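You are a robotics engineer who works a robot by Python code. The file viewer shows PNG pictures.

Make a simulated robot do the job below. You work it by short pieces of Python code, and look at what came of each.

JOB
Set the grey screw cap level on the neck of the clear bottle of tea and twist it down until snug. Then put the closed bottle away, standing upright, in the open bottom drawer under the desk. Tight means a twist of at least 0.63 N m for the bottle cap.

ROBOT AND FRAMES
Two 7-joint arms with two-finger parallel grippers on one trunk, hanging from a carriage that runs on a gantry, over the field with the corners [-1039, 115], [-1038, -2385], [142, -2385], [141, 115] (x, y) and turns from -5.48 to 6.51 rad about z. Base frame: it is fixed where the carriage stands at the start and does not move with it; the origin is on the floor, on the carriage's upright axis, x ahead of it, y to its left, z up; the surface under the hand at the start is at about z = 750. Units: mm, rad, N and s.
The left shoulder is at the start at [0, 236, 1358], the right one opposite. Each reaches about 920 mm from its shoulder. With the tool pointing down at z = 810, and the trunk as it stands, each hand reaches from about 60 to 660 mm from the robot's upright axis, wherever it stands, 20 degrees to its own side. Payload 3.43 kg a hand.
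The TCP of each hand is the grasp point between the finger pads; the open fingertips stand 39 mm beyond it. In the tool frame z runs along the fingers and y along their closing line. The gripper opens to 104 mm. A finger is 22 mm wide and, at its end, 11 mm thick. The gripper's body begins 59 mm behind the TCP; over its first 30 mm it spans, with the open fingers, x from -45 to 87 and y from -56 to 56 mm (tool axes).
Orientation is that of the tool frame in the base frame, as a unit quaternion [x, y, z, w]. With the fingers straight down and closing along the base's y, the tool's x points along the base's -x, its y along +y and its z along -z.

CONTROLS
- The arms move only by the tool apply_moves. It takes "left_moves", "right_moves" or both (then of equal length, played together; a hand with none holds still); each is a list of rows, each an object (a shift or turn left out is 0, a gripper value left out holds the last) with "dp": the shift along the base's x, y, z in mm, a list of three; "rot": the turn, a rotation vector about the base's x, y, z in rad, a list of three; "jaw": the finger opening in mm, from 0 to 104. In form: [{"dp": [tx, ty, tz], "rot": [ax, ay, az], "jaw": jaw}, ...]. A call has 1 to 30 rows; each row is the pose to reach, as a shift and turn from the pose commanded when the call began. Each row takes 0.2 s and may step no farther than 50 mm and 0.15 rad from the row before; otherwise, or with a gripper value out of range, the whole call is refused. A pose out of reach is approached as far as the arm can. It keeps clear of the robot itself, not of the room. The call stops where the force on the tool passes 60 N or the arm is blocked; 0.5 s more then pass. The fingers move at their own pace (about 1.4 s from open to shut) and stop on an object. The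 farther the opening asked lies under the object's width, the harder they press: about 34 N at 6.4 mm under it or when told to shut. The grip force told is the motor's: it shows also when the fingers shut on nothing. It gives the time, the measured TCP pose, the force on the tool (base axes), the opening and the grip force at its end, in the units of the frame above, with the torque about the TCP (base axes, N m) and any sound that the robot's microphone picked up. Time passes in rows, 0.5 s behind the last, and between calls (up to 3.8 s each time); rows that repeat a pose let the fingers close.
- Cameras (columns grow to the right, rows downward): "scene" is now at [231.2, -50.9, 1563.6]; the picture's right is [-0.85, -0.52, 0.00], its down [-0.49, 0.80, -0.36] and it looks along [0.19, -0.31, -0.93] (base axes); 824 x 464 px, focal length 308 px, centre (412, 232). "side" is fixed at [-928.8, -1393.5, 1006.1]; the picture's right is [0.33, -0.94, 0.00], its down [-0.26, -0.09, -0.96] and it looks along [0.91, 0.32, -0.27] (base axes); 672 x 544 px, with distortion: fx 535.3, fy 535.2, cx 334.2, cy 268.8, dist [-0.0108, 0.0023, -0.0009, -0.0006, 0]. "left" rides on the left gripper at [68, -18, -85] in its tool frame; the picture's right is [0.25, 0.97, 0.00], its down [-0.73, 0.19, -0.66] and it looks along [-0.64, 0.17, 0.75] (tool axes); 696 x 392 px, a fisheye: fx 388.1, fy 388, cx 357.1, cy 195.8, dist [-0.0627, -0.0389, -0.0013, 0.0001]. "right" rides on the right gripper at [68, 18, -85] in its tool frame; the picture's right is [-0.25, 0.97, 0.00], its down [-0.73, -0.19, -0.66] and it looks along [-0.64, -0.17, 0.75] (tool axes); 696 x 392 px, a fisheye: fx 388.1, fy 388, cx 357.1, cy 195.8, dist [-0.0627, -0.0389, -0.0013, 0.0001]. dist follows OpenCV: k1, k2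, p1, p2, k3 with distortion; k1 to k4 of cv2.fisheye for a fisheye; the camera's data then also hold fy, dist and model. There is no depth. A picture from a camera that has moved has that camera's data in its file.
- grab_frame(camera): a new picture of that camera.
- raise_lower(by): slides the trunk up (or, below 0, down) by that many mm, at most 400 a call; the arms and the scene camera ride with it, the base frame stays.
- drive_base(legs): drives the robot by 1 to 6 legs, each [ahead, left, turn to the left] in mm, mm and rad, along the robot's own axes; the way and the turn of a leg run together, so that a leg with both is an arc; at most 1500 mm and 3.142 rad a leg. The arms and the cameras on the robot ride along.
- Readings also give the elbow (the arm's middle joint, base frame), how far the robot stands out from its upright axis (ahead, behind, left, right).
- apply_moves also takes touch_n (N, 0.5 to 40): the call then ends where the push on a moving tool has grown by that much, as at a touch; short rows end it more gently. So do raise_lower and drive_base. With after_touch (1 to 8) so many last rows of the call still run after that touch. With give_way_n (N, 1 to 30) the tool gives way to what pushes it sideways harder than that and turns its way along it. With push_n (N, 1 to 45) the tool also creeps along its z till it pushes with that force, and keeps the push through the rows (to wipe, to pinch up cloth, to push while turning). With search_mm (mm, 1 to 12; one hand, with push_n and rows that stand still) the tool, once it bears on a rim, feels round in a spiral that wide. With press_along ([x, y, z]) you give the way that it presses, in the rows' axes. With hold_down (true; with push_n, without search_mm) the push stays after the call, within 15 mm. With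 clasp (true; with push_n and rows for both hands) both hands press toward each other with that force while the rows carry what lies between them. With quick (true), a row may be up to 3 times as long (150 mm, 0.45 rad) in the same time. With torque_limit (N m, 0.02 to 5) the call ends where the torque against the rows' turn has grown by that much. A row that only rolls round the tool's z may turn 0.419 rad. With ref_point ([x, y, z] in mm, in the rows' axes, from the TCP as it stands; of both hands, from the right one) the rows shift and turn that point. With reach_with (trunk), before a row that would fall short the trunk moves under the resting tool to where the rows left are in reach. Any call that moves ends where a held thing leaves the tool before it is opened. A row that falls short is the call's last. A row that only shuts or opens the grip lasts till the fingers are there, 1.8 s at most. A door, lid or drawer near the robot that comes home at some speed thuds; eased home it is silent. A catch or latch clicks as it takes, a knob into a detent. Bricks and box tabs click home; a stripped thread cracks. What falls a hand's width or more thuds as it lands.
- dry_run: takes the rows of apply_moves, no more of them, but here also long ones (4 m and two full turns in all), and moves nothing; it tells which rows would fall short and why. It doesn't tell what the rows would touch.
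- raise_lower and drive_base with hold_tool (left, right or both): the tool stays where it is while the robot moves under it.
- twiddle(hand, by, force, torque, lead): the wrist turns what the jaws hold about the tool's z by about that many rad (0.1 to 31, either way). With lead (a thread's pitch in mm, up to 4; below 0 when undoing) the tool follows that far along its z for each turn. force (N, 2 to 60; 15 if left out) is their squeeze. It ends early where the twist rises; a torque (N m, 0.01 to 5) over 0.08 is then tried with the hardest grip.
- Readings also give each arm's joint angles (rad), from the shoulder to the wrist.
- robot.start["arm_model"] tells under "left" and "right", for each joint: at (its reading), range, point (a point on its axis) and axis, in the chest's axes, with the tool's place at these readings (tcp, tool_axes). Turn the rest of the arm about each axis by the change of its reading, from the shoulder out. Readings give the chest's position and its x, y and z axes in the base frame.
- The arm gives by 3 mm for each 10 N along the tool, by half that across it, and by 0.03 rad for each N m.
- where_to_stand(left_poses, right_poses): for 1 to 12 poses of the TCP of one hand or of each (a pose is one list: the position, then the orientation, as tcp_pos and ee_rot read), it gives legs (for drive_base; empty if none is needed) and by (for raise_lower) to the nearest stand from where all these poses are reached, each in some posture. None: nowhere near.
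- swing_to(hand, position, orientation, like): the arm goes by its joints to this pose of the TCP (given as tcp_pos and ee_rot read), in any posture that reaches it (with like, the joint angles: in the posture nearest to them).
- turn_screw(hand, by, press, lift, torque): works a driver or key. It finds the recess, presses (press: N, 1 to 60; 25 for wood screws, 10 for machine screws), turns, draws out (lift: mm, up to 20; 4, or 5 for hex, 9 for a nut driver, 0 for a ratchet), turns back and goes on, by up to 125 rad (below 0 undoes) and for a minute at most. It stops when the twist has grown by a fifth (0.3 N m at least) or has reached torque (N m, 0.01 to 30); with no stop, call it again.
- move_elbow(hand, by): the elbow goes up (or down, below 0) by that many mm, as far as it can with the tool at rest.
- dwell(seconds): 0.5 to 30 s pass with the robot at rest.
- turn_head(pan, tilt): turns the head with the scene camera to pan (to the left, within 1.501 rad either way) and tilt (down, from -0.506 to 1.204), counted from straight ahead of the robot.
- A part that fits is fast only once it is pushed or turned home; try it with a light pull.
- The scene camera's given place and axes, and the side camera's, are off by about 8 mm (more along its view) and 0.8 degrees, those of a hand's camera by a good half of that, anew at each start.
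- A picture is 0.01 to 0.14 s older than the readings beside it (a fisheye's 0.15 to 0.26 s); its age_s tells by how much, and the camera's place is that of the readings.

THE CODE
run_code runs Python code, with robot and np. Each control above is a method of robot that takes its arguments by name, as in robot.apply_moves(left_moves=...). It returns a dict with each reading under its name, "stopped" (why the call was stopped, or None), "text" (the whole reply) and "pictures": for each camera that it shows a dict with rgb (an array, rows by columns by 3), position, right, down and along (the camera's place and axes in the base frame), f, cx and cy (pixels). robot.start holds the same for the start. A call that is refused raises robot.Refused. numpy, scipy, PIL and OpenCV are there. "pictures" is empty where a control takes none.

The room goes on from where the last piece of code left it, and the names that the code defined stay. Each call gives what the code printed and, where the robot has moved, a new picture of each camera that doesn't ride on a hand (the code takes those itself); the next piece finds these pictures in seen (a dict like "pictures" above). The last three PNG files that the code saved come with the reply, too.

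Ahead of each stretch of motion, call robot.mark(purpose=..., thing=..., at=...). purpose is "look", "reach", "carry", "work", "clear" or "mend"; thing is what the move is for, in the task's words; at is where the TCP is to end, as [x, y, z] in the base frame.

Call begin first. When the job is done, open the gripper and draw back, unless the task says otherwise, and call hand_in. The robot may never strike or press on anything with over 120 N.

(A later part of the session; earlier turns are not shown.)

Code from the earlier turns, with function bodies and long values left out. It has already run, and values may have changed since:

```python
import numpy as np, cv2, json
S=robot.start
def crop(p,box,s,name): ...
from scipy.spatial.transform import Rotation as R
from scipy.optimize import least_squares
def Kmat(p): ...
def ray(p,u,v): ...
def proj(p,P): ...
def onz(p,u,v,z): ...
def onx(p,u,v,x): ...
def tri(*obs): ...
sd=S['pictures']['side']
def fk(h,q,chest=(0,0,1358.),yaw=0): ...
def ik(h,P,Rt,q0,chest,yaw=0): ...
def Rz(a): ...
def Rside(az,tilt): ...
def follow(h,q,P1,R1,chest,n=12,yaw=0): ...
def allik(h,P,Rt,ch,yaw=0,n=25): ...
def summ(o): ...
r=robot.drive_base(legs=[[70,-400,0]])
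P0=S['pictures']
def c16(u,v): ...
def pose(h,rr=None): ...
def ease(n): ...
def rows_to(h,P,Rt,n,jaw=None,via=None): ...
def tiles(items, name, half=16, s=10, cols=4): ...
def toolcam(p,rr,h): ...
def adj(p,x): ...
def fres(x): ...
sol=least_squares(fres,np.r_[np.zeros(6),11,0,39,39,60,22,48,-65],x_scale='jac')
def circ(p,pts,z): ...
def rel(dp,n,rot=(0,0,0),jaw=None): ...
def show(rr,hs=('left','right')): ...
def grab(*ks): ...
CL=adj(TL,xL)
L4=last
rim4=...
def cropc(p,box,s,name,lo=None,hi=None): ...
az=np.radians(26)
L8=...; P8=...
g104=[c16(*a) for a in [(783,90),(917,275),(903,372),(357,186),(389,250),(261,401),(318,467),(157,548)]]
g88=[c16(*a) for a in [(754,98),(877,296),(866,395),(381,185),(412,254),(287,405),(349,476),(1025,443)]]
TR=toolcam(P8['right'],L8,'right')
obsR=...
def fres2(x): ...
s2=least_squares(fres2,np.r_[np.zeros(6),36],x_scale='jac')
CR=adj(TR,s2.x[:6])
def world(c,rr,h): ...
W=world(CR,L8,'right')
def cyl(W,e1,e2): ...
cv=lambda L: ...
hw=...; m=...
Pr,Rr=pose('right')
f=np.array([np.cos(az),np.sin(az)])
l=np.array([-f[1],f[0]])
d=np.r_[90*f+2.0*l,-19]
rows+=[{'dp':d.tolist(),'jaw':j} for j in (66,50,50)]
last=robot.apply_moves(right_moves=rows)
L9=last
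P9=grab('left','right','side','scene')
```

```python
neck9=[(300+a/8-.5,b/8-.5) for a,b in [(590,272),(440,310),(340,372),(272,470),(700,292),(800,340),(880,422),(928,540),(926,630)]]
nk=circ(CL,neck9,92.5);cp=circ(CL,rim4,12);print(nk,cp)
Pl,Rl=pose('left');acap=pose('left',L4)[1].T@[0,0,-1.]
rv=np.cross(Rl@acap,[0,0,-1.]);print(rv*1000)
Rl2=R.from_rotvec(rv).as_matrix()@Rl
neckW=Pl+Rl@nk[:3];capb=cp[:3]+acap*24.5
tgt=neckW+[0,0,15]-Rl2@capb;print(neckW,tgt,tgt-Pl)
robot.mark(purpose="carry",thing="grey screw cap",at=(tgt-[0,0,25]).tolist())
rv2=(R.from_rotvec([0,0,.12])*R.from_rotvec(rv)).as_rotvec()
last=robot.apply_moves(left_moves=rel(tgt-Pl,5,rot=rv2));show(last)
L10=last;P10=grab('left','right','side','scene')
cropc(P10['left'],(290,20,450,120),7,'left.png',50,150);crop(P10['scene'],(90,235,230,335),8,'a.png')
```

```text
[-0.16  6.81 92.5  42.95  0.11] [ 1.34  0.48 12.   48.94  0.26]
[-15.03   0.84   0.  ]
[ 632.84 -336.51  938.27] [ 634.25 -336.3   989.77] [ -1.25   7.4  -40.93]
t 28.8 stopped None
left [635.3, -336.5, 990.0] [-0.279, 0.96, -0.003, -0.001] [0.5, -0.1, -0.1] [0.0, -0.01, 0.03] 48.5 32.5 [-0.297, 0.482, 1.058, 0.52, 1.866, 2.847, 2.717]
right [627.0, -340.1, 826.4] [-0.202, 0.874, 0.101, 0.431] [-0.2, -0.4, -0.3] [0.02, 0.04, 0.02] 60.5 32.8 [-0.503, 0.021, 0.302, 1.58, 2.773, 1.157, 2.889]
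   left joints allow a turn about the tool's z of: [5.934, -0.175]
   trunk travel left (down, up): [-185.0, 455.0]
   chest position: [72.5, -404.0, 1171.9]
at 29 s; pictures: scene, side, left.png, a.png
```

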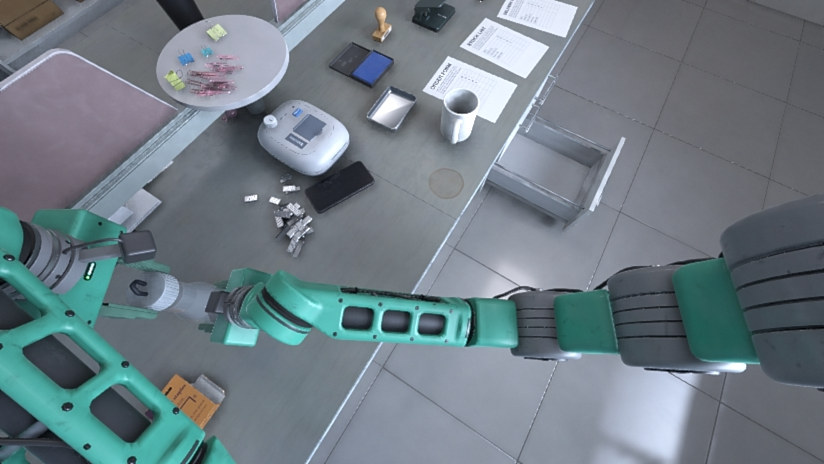

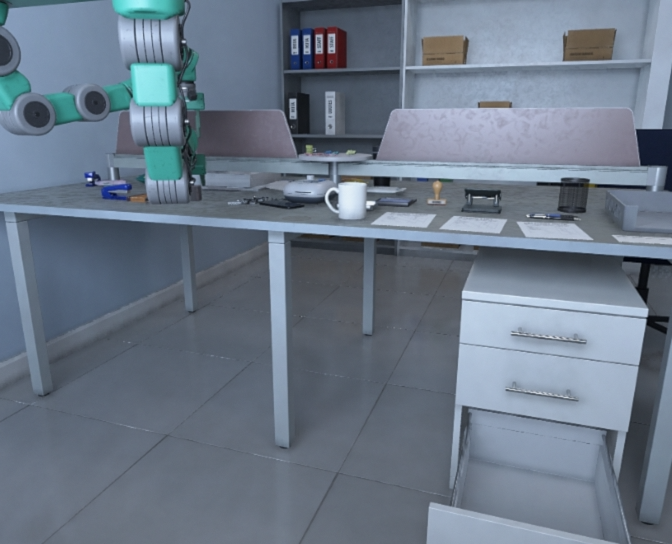

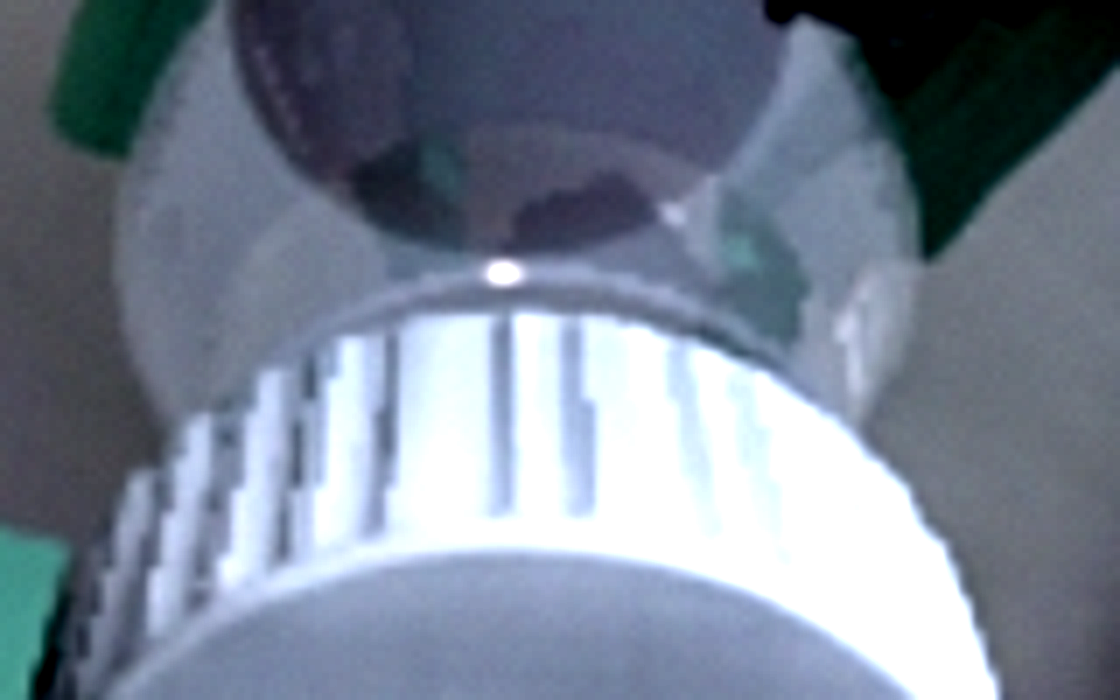

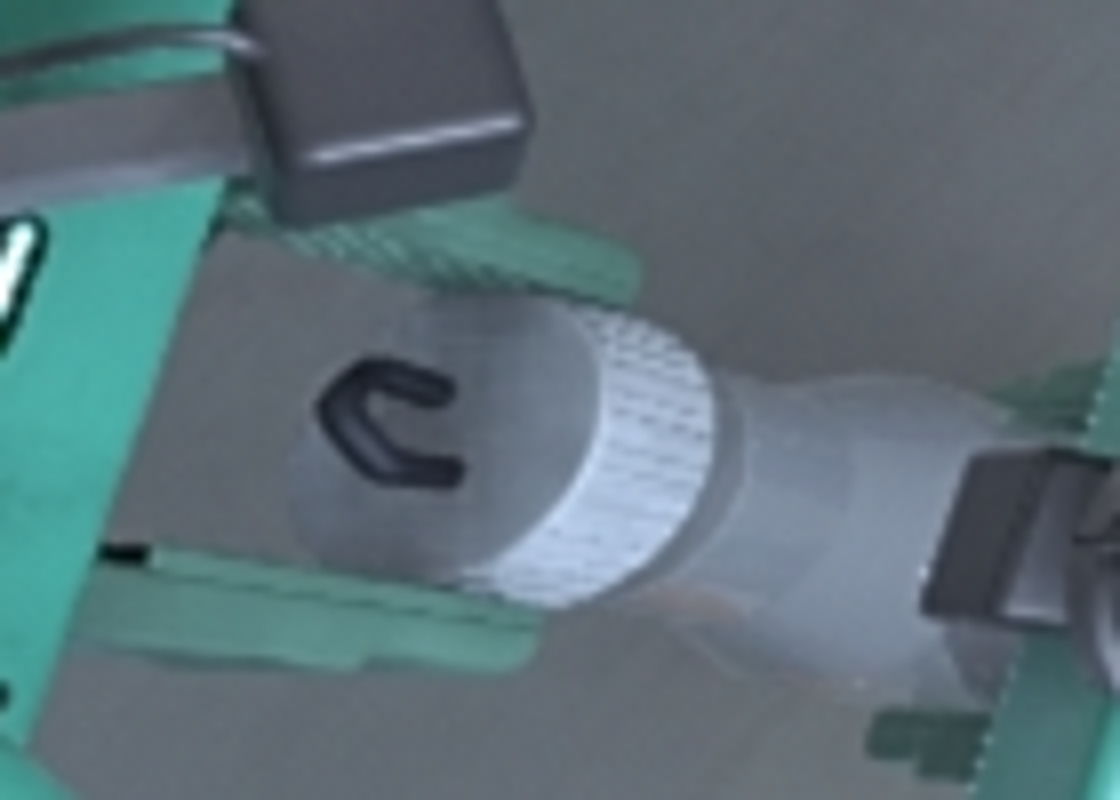

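```python
def circD(p,pts,z,D,c0):
    Q=np.array([onz(p,u,v,z)[:2] for u,v in pts]);s=least_squares(lambda c:np.linalg.norm(Q-c,axis=1)-D/2,c0);return s.x,s.fun.std()
neck10=[(290+a/7-.5,20+b/7-.5) for a,b in [(505,271),(400,290),(330,320),(270,360),(600,277),(690,305),(770,349)]]
for dz in(-4,0,4):
    n9=circ(CL,neck9,92.5+dz);c,e=circD(CL,neck10,51.7+dz,n9[3],[0,0])
    print(dz,c,e,pose('left')[0]+pose('left')[1]@np.r_[c,51.7+dz],pose('left',L9)[0]+pose('left',L9)[1]@n9[:3])
W=world(CR,L9,'right')
m,hw=cyl(W,[c16(*a) for a in[(371,10),(384,100),(397,180)]],[c16(*a) for a in[(675,10),(688,60),(701,115)]])
print('from right cam',W['position'][:2]+30.5/np.sin(hw)*np.array([np.cos(m),np.sin(m)]))
print('neck multi',tri((world(CL,S,'left'),*c16(134,183)),(world(CL,r,'left'),*c16(704,195)),(world(CL,L9,'left'),*proj(CL,nk[:3])[0])))
print('cap bottom',pose('left')[0]+pose('left')[1]@capb)
```

```text
-4 [2.84 0.77] 0.03610860730048419 [ 632.48 -337.67  942.31] [ 631.65 -337.81  942.25]
0 [0.94 1.36] 0.04552925331833413 [ 633.76 -336.19  938.3 ] [ 632.84 -336.51  938.27]
4 [-0.96  1.95] 0.057255296226510724 [ 635.05 -334.7   934.29] [ 634.03 -335.22  934.28]
[2.85 3.11 3.19] [32.73 32.59 32.44]
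from right cam [ 632.75 -338.07]
neck multi (array([ 633.05, -338.5 ,  939.95]), [1.08183014453783, 1.7338561836505526, 1.5733215029856067])
cap bottom [ 633.87 -336.94  953.5 ]
at 29 s; pictures: none, as the robot has not moved
```

```python
rows=[{'dp':[-0.7,0.1,-z]} for z in (5,10,14,17,20,22,24,26,28,30,32,34,36,38,40)]
last=robot.apply_moves(left_moves=rows,touch_n=4);show(last)
L11=last;P11=grab('left','right','side','scene')
crop(P11['left'],(220,0,500,240),4,'left.png');crop(P11['scene'],(90,235,230,335),8,'a.png')
```

```text
t 31.9 stopped stopped in row 13 (left hand): the force on the tool changed by as much as was asked; the commanded pose now lies on the row's line, as far along as the tool got
left [634.4, -337.4, 958.3] [-0.278, 0.96, -0.002, -0.001] [0.2, -0.8, 1.3] [0.0, 0.05, 0.0] 48.5 32.0 [-0.297, 0.447, 0.949, 0.646, 1.92, 2.787, 2.77]
right [627.2, -340.0, 826.5] [-0.202, 0.873, 0.1, 0.432] [1.4, -1.2, 0.2] [0.03, 0.03, -0.03] 60.5 32.9 [-0.503, 0.021, 0.302, 1.58, 2.773, 1.155, 2.889]
   left joints allow a turn about the tool's z of: [6.109, -0.175]
   trunk travel left (down, up): [-185.0, 455.0]
   chest position: [72.6, -404.0, 1171.9]
   stopped in row 13 (left hand): the force on the tool changed by as much as was asked; the commanded pose now lies on the row's line, as far along as the tool got
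at 32 s; pictures: scene, side, left.png, a.png
```

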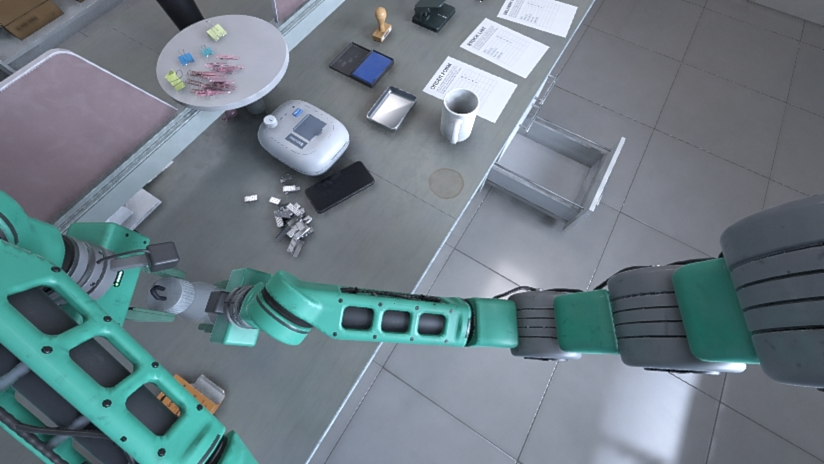

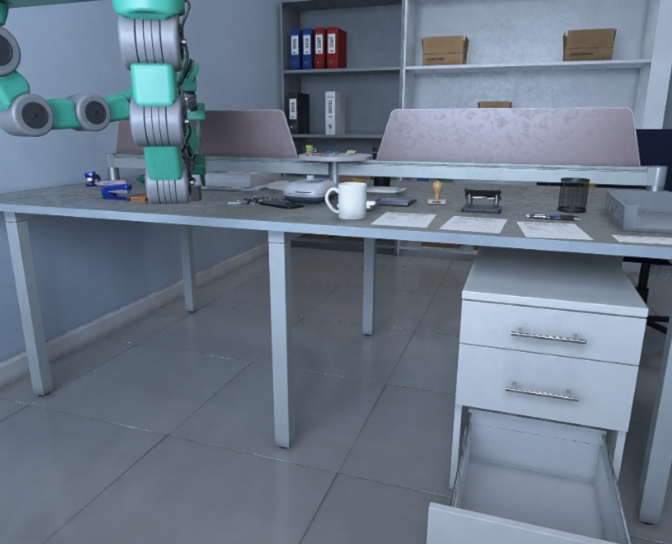

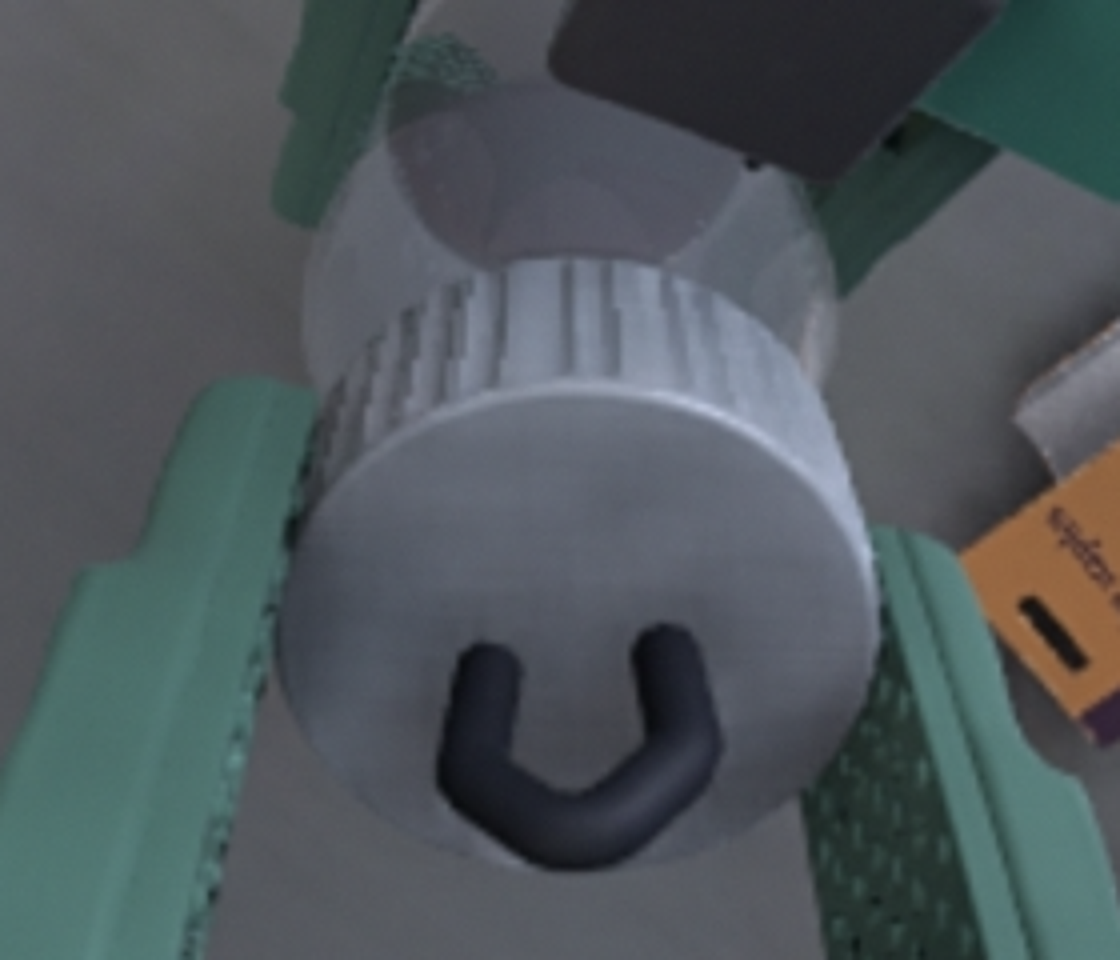

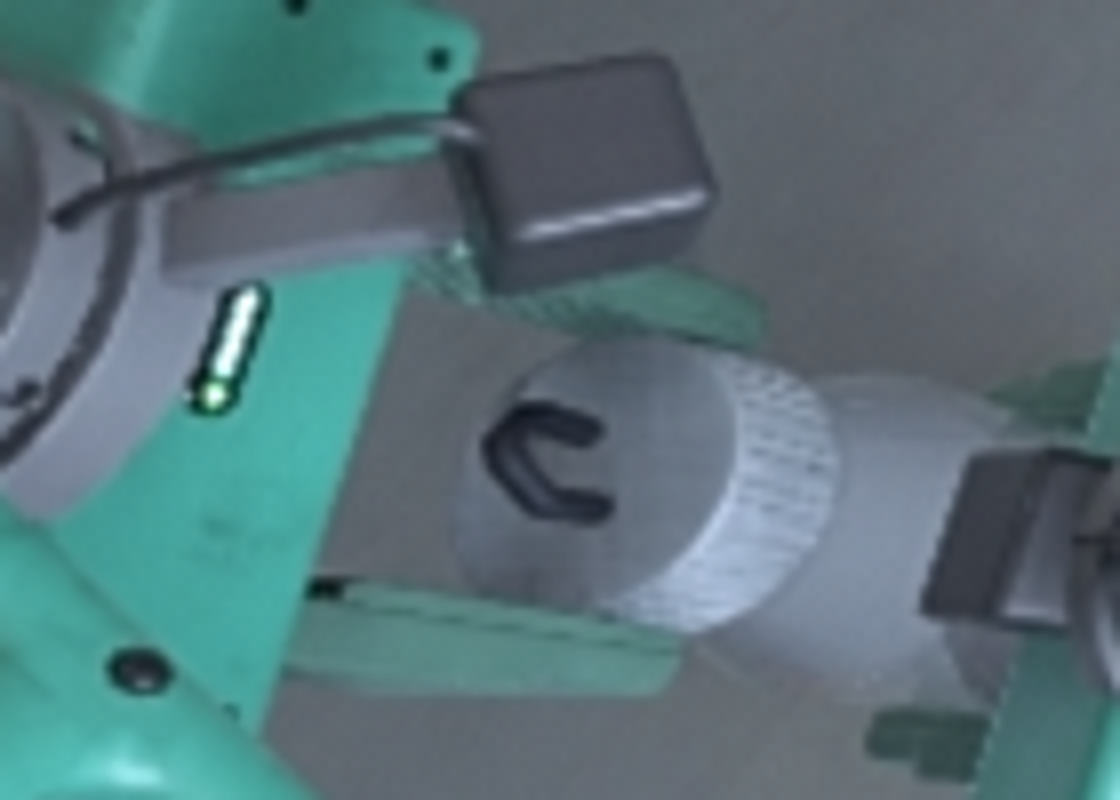

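```python
WL=world(CL,last,'left');Pr,Rr=pose('right');Pl,Rl=pose('left')
for a,b in((548,80),(835,185)):
    o,dd=ray(WL,220+a/4,b/4);n=Rr[:,0];t=(-45-(o-Pr)@n)/(dd@n);Q=o+dd*t
    print(Q,Rr.T@(Q-Pr),np.linalg.norm(Q[:2]-Pl[:2]))
def twist(angles,jaw=None):
    out=[{'rot':[0,0,-float(a)]} for a in angles]
    if jaw is not None:
        for o in out:o['jaw']=jaw
    return out
print(robot.dry_run(left_moves=twist(np.arange(1,20)*.3))['text'])
```

```text
[ 610.58 -365.8   903.14] [-45.   -15.88 -67.37] 37.06708270375198
[ 596.82 -339.73  903.84] [-45.    13.59 -68.52] 37.65368786053014
every row is in reach
at 32 s; pictures: scene, side
```

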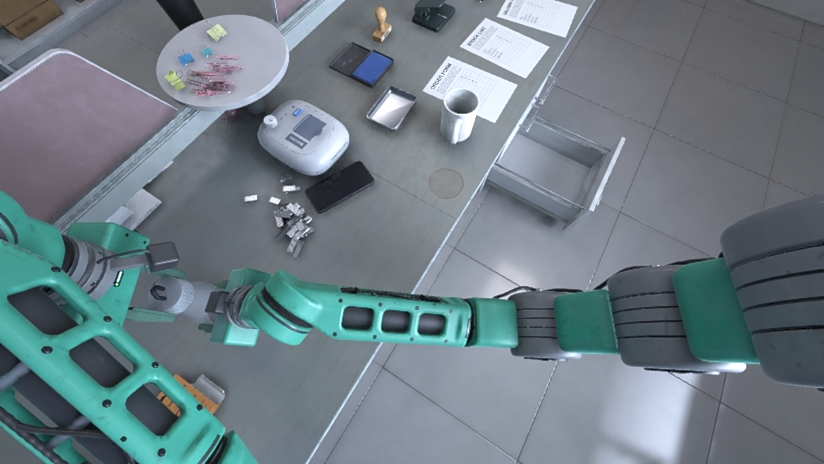

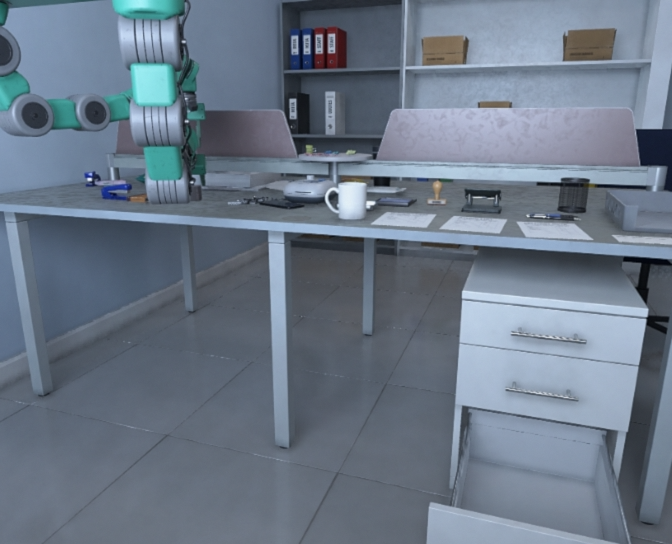

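```python
ang=np.r_[0.15,0.15+np.arange(1,15)*.25];ang=np.r_[ang,ang[-1]+np.arange(1,15)*.145]
robot.mark(purpose="work",thing="grey screw cap",at=(Pl-[0,0,3]).tolist())
try:
    last=robot.apply_moves(left_moves=twist(ang),push_n=6,torque_limit=0.35,ref_point=(Rl@[0.9,0.2,0]).tolist())
except robot.Refused as e:
    print('refused',e);last=robot.apply_moves(left_moves=twist(ang),push_n=6,torque_limit=0.35)
show(last);L12=last
print('turned',L11['left_joint angles'][6]-last['left_joint angles'][6])
P12=grab('left','right','scene')
crop(P12['left'],(220,0,500,240),4,'left.png');crop(P12['scene'],(90,235,230,335),8,'a.png')
```

```text
t 36.8 stopped stopped in row 22 (left hand): the torque grew by the amount asked; the commanded pose is now the measured one
left [631.7, -336.5, 954.1] [0.941, -0.338, -0.001, 0.003] [-0.4, -0.6, 1.0] [-0.02, -0.02, -0.4] 48.5 32.2 [-0.297, 0.424, 1.395, 0.035, 2.264, 2.36, -1.279]
right [627.6, -339.8, 826.5] [-0.202, 0.873, 0.099, 0.433] [0.6, -0.1, -0.4] [-0.1, -0.05, 0.33] 60.2 31.9 [-0.504, 0.023, 0.302, 1.578, 2.772, 1.154, 2.892]
   left joints allow a turn about the tool's z of: [1.745, -4.538]
   trunk travel left (down, up): [-185.0, 455.0]
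   chest position: [72.5, -404.0, 1171.8]
   stopped in row 22 (left hand): the torque grew by the amount asked; the commanded pose is now the measured one
turned 4.0489999999999995
at 37 s; pictures: scene, side, left.png, a.png
```

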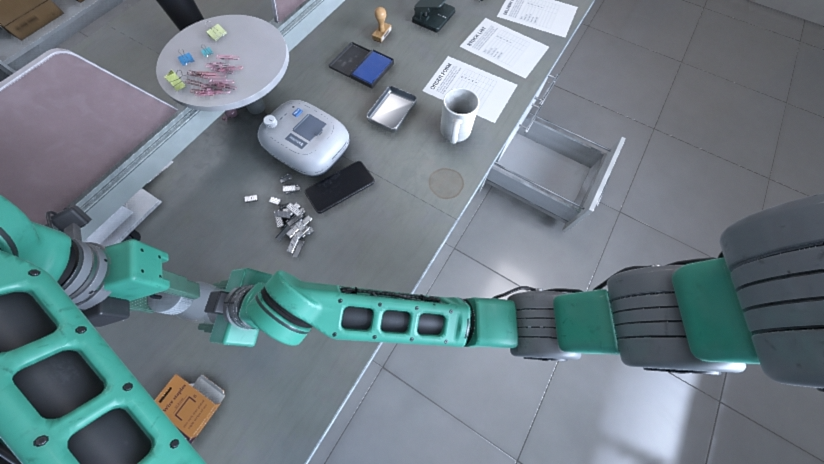

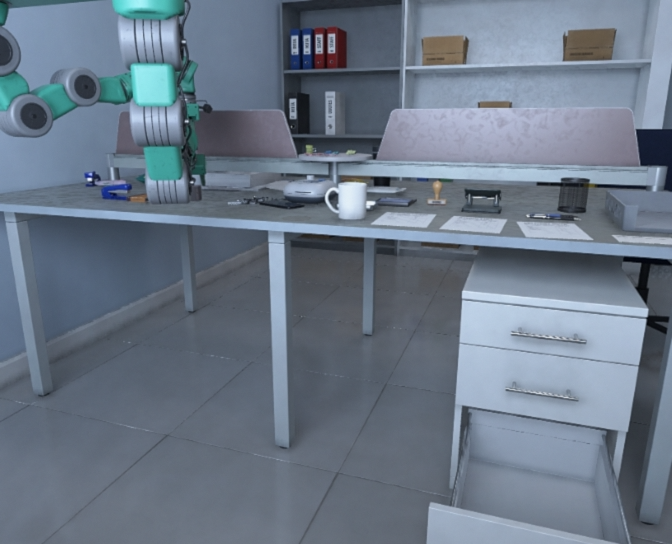

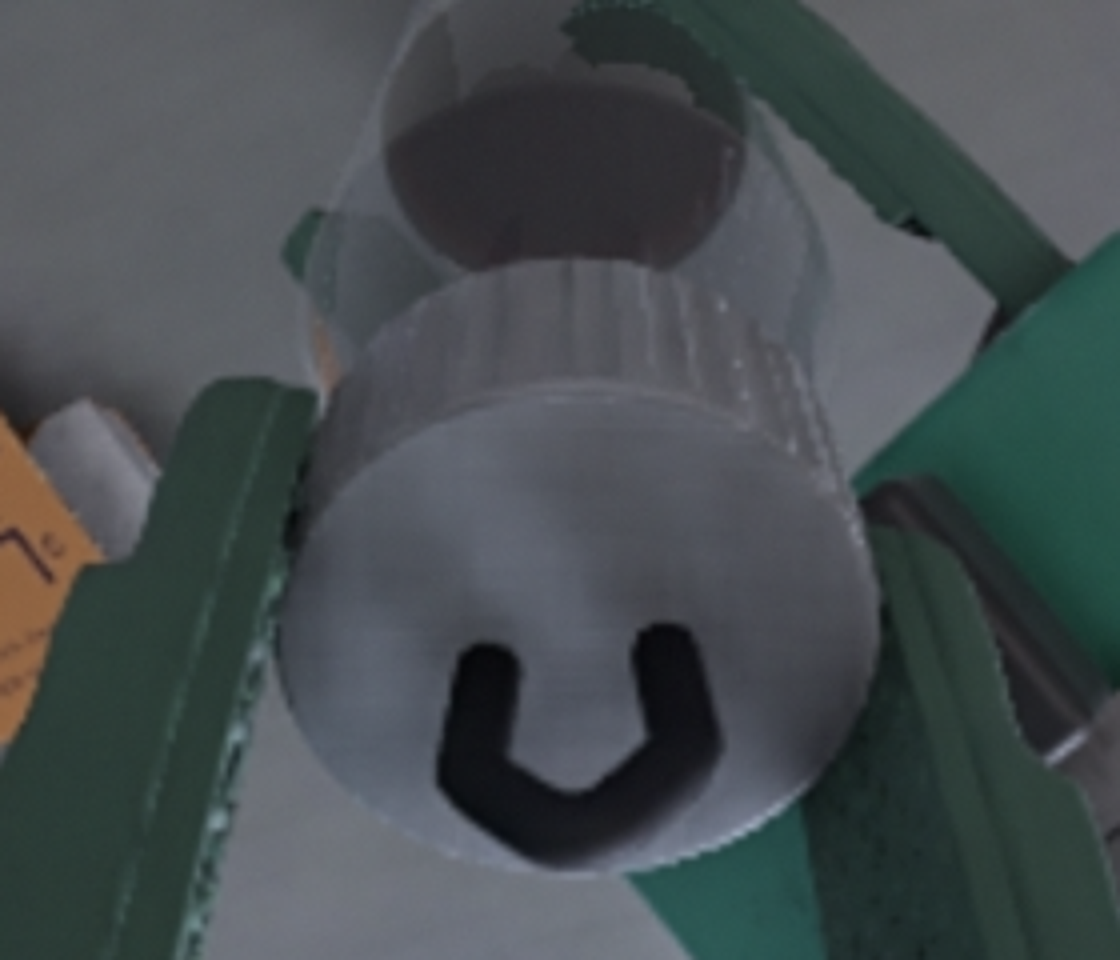

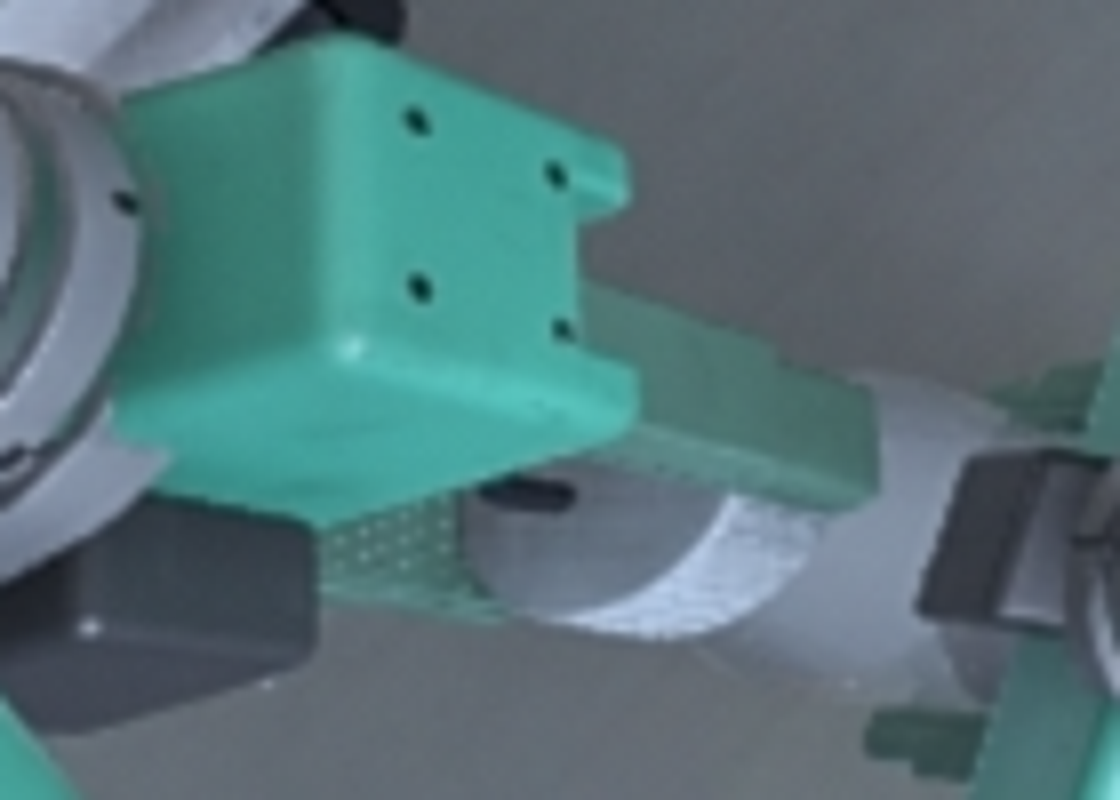

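```python
def yawof(rr,h='left'):
    Rm=pose(h,rr)[1];return np.arctan2(-Rm[1,0],-Rm[0,0])
print(yawof(L11),yawof(L12))
last=robot.apply_moves(left_moves=twist([.013,.026,.04]),torque_limit=0.9);show(last);print(yawof(last));L13=last
```

```text
0.563741081865525 2.4519122998556955
t 37.6 stopped None
left [631.7, -336.5, 954.1] [0.938, -0.347, -0.003, 0.002] [0.2, -0.4, -0.3] [-0.01, 0.04, 0.18] 48.5 32.3 [-0.297, 0.419, 1.375, 0.073, 2.246, 2.386, -1.316]
right [627.5, -339.6, 826.5] [-0.195, 0.875, 0.096, 0.433] [-1.0, -0.2, 0.3] [-0.09, -0.11, -0.24] 60.2 31.3 [-0.51, 0.019, 0.311, 1.574, 2.749, 1.159, 2.915]
   left joints allow a turn about the tool's z of: [1.571, -4.712]
   trunk travel left (down, up): [-185.0, 455.0]
   chest position: [72.9, -404.2, 1170.5]
2.432932982755533
at 38 s; pictures: scene, side
```

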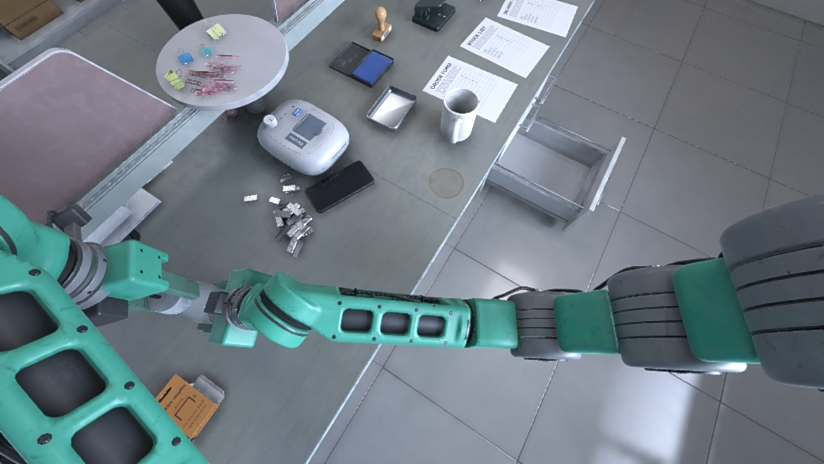

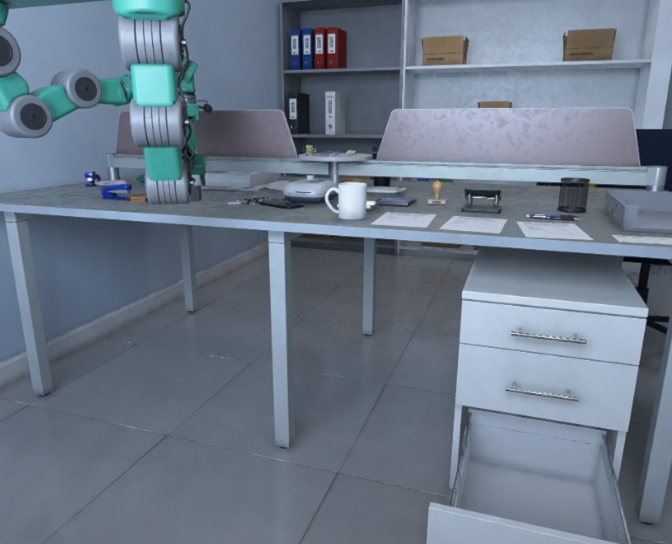

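```python
last=robot.apply_moves(left_moves=twist(np.arange(1,31)*.015),torque_limit=0.6);show(last);print(yawof(last));L14=last
P14=grab('left','right','scene')
crop(P14['left'],(220,0,500,240),4,'left.png');crop(P14['scene'],(90,235,230,335),8,'a.png')
```

```text
t 39.2 stopped stopped in row 4 (left hand): the torque grew by the amount asked; the commanded pose is now the measured one
left [631.5, -336.7, 954.1] [0.93, -0.368, -0.001, 0.003] [0.3, -0.5, 0.7] [-0.01, -0.04, 0.2] 48.5 33.0 [-0.297, 0.398, 1.316, 0.19, 2.201, 2.449, -1.408]
right [627.5, -340.1, 826.4] [-0.186, 0.877, 0.091, 0.434] [-1.0, 0.5, 0.1] [-0.05, -0.07, -0.14] 60.2 31.3 [-0.518, 0.009, 0.335, 1.557, 2.719, 1.157, 2.948]
   left joints allow a turn about the tool's z of: [1.571, -4.712]
   trunk travel left (down, up): [-184.0, 456.0]
   chest position: [72.8, -404.2, 1170.7]
   stopped in row 4 (left hand): the torque grew by the amount asked; the commanded pose is now the measured one
2.3880076252072144
at 39 s; pictures: scene, side, left.png, a.png
```

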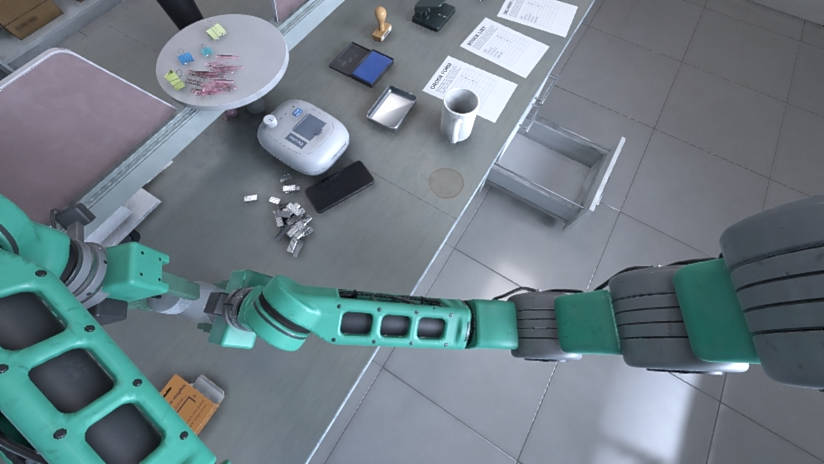

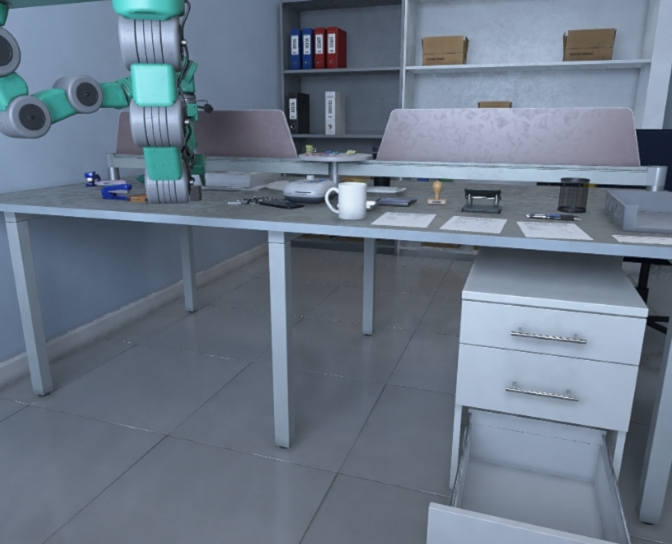

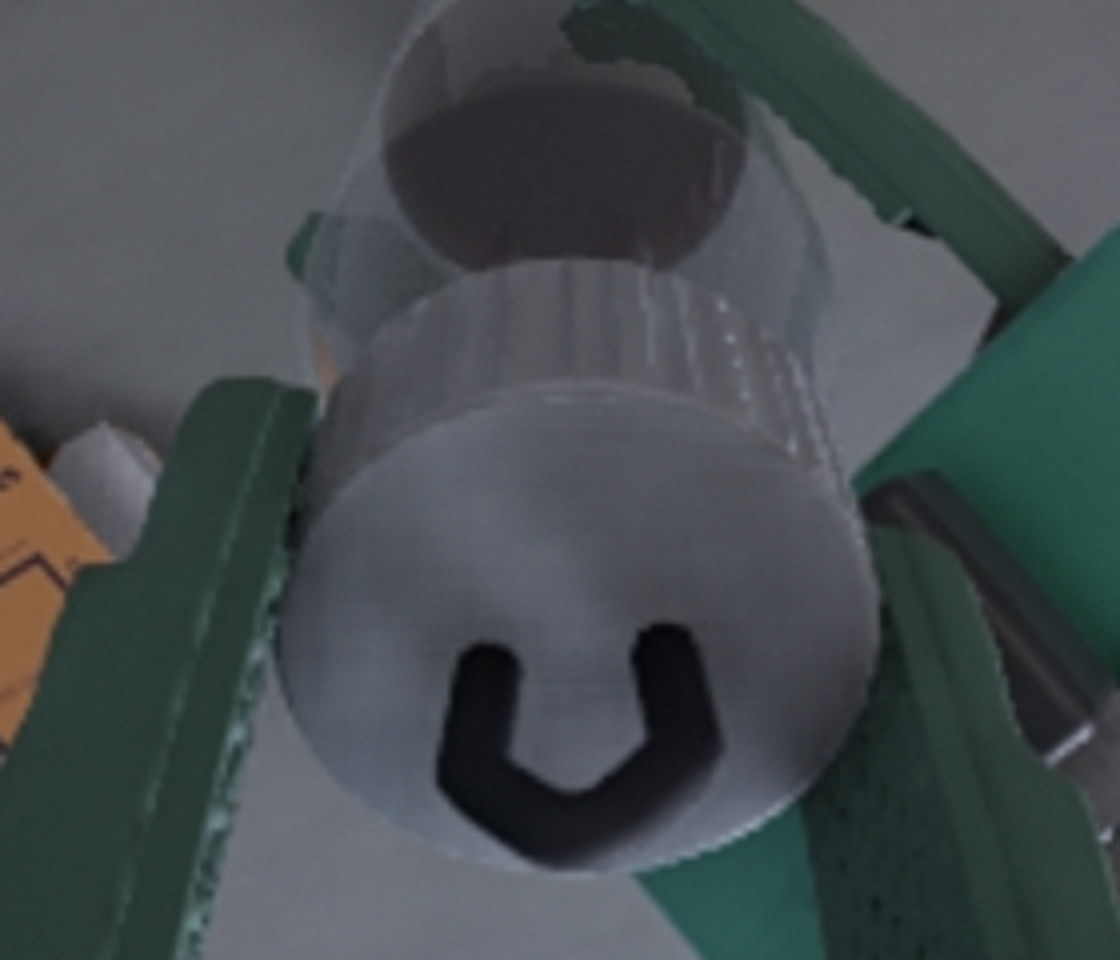

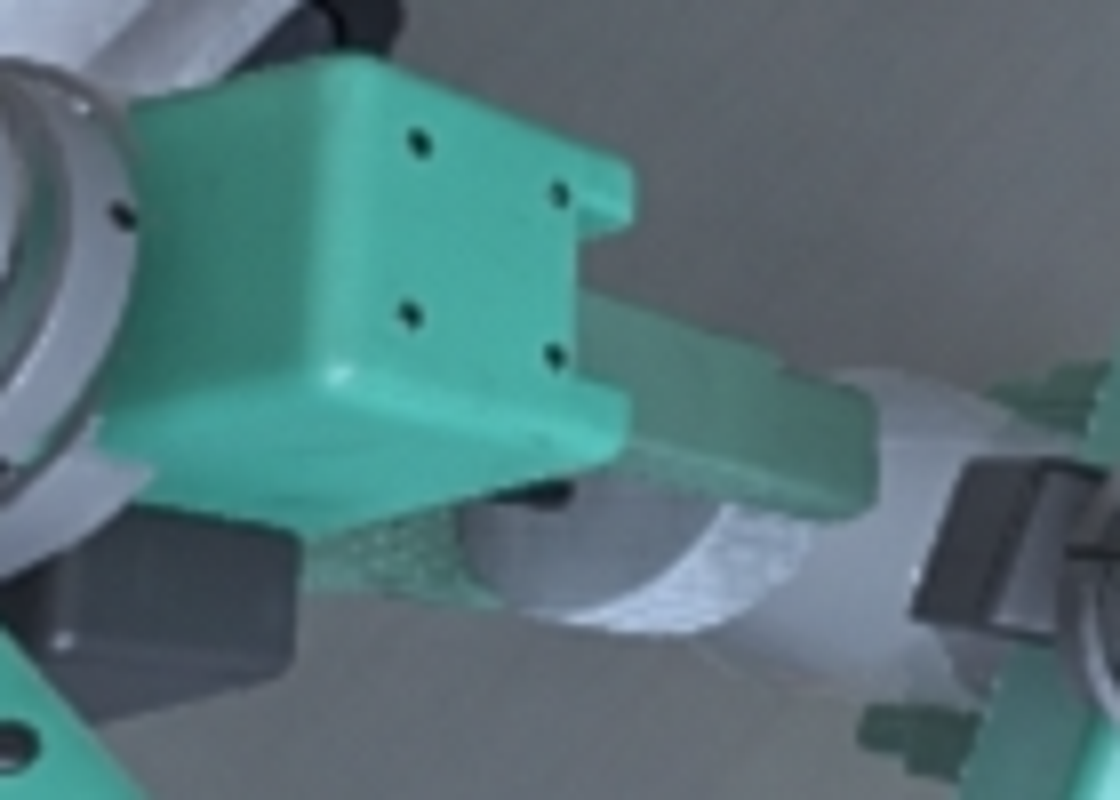

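```python
last=robot.apply_moves(left_moves=twist([.014,.028,.042]),torque_limit=0.85);show(last);print(yawof(last),yawof(last,'right'),yawof(L14,'right'),yawof(L13,'right'),yawof(L12,'right'));L15=last
P15=grab('left','right','scene','side')
crop(P15['scene'],(460,60,660,250),5,'a.png')
```

```text
t 40.0 stopped None
left [631.4, -336.9, 954.1] [0.926, -0.377, 0.002, 0.002] [-0.1, -0.5, -1.0] [-0.05, -0.05, 0.8] 48.5 32.0 [-0.297, 0.391, 1.29, 0.237, 2.182, 2.475, -1.447]
right [627.5, -340.3, 826.4] [-0.178, 0.878, 0.085, 0.437] [-0.9, 0.2, -0.1] [-0.05, -0.02, -0.75] 60.2 31.9 [-0.525, 0.003, 0.346, 1.55, 2.693, 1.159, 2.976]
   left joints allow a turn about the tool's z of: [1.571, -4.712]
   trunk travel left (down, up): [-184.0, 456.0]
   chest position: [72.8, -404.2, 1170.4]
2.3683272363692645 0.405234604235315 0.41947400572200094 0.4392569717121858 0.4564694939952783
at 40 s; pictures: scene, side, a.png
```

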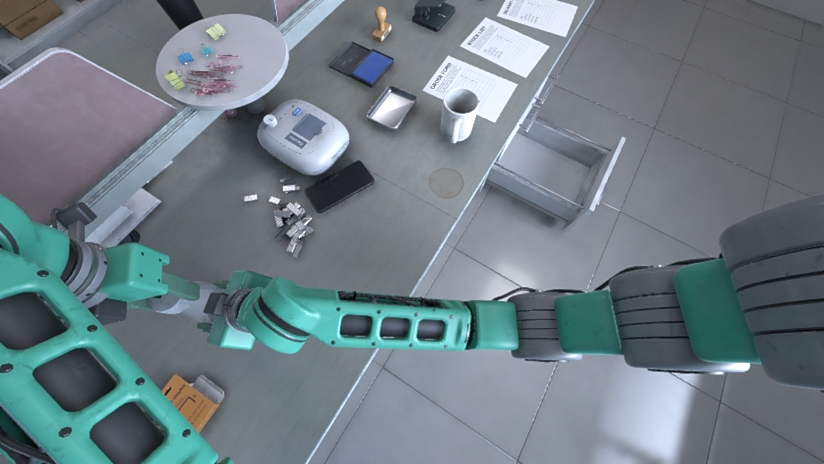

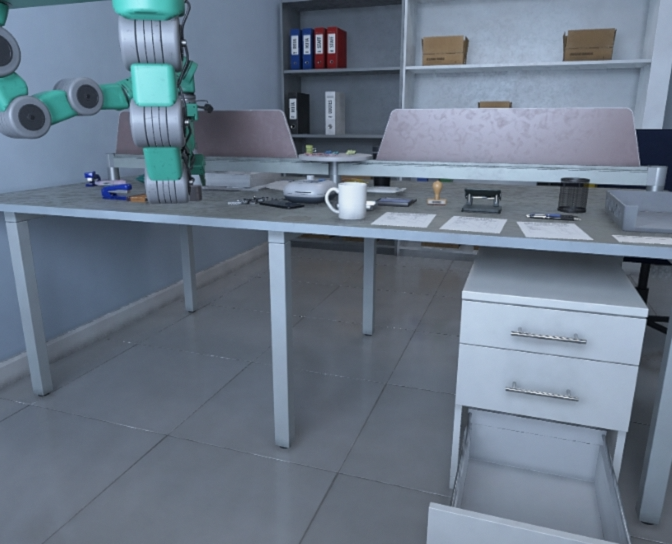

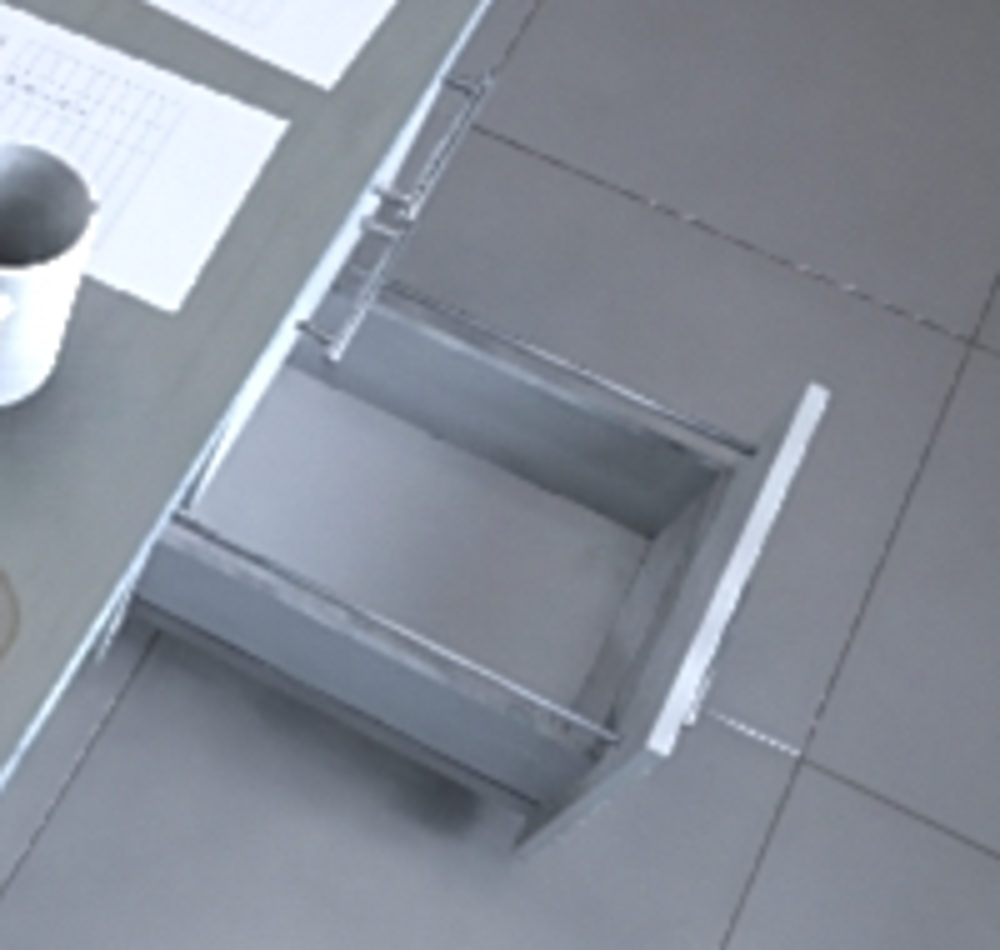

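```python
s15=P15['scene'];c5=lambda a,b:(460+a/5-.5,60+b/5-.5)
print('front top corner',tri((s15,*c5(650,745)),(sd,430,502.5)))
zt=tri((s15,*c5(650,745)),(sd,430,502.5))[0][2]
print('front far',onz(s15,*c5(810,383),zt))
print('handle2 left',tri((s15,*c5(335,358)),(sd,400+318/3,240+446/3)),'handle1',tri((s15,*c5(412,215)),(sd,400+333/3,240+280/3)))
for z in (30,50,70): print(z,'floor far-front',onz(s15,*c5(655,540),z),'far',onz(s15,*c5(290,365),z),'side back',onz(sd,400+208/3,240+655/3,z),onz(sd,400+583/3,240+727/3,z))
print('rails',[onz(s15,*c5(*a),zt-40) for a in((175,517),(615,740),(755,452),(385,287))])
print('ped',[onx(sd,400+a/3,240+b/3,365) for a,b in((187,152),(745,207),(168,492),(685,575),(150,745))])
for P in ([170,-1490,245],[170,-1490,300]):
    w=robot.where_to_stand(left_poses=[P+last['left_ee_rot'],[170,-1490,600]+last['left_ee_rot']]);print(w['text'])
```

```text
front top corner (array([  -15.61, -1279.24,   266.06]), [0.7960598652966459, 0.7960598652961716])
front far [  -11.92 -1690.81   266.06]
handle2 left (array([  349.47, -1406.75,   357.02]), [2.1601285051676387, 2.160128505167491]) handle1 (array([  347.28, -1407.08,   508.66]), [4.499316487911972, 4.499316487912123])
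30 floor far-front [   -7.1  -1678.77    30.  ] far [  402.2  -1682.56    30.  ] side back [  505.95 -1322.98    30.  ] [  506.01 -1664.08    30.  ]
50 floor far-front [   -2.47 -1660.55    50.  ] far [  400.74 -1664.29    50.  ] side back [  476.55 -1324.42    50.  ] [  476.62 -1658.53    50.  ]
70 floor far-front [    2.15 -1642.34    70.  ] far [  399.29 -1646.02    70.  ] side back [  447.15 -1325.87    70.  ] [  447.22 -1652.99    70.  ]
rails [array([  404.46, -1300.29,   226.06]), array([   -1.21, -1297.21,   226.06]), array([   -5.55, -1635.68,   226.06]), array([  350.2 , -1632.61,   226.06])]
ped [array([  365.  , -1280.82,   594.96]), array([  365.  , -1690.53,   595.05]), array([  365.  , -1284.81,   281.39]), array([  365.  , -1692.83,   282.48]), array([  365.  , -1284.91,    19.24])]
legs: [[57.8, -1122.8, 0.0]]
by: -100.0
legs: [[57.2, -1197.8, 0.0]]
by: -100.0
at 40 s; pictures: scene, side
```

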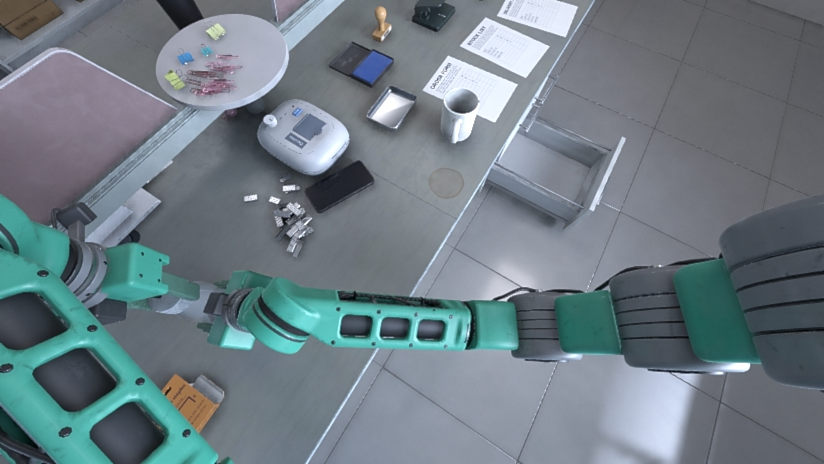

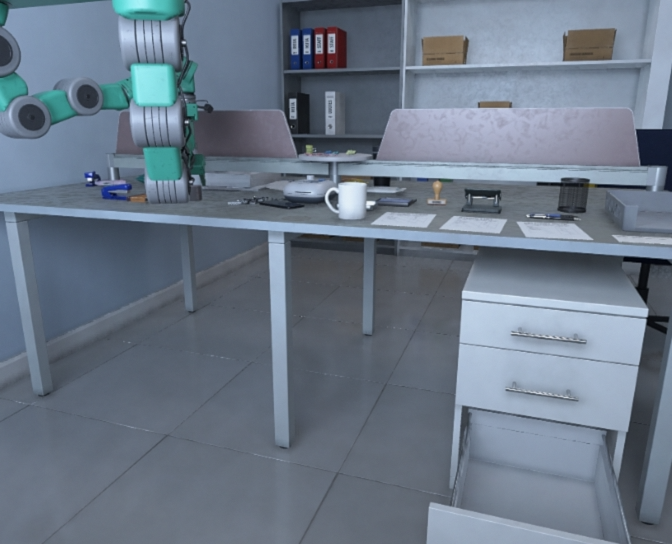

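```python
ql=np.array(last['left_joint angles']);Pl,Rl=pose('left')
print('carry')
for x in (540,510,480,450):
    q,e=ik('left',np.array([x,70,992.]),Rl,ql,np.array([0,0,1170.]));print(x,q,round(e,1))
for zc in (990,1010):
  for x in (300,340,380,410):
    q,e=ik('left',np.array([x,70,245.]),Rl,np.array([-.4,0,.3,.7,2.8,1.2,-1.]),np.array([0,0,zc*1.]));print(zc,x,q,round(e,1))
```

```text
carry
540 [-0.3   0.35  1.47  0.16  2.09  2.59 -1.53] 0.0
510 [-0.31  0.18  1.64  0.17  2.06  2.63 -1.55] 0.0
480 [-0.33  0.    1.66  0.4   1.85  2.86 -1.74] 0.8
450 [-0.35 -0.16  1.66  0.6   1.85  2.86 -1.72] 19.8
990 300 [-0.5  -0.19  0.36  0.89  2.8   1.23 -0.61] 0.0
990 340 [-0.45 -0.05  0.32  0.77  2.81  1.22 -0.66] 0.0
990 380 [-0.41  0.13  0.24  0.63  2.83  1.17 -0.69] 0.0
990 410 [-0.38  0.32  0.13  0.5   2.84  1.11 -0.7 ] 0.0
1010 300 [-0.5  -0.12  0.3   0.8   2.83  1.16 -0.59] 0.0
1010 340 [-0.45  0.04  0.25  0.68  2.84  1.13 -0.63] 0.0
1010 380 [-0.41  0.26  0.13  0.52  2.86  1.07 -0.65] 0.0
1010 410 [-0.39  0.56 -0.23  0.54  2.86  1.01 -0.65] 4.5
at 40 s; pictures: none, as the robot has not moved
```

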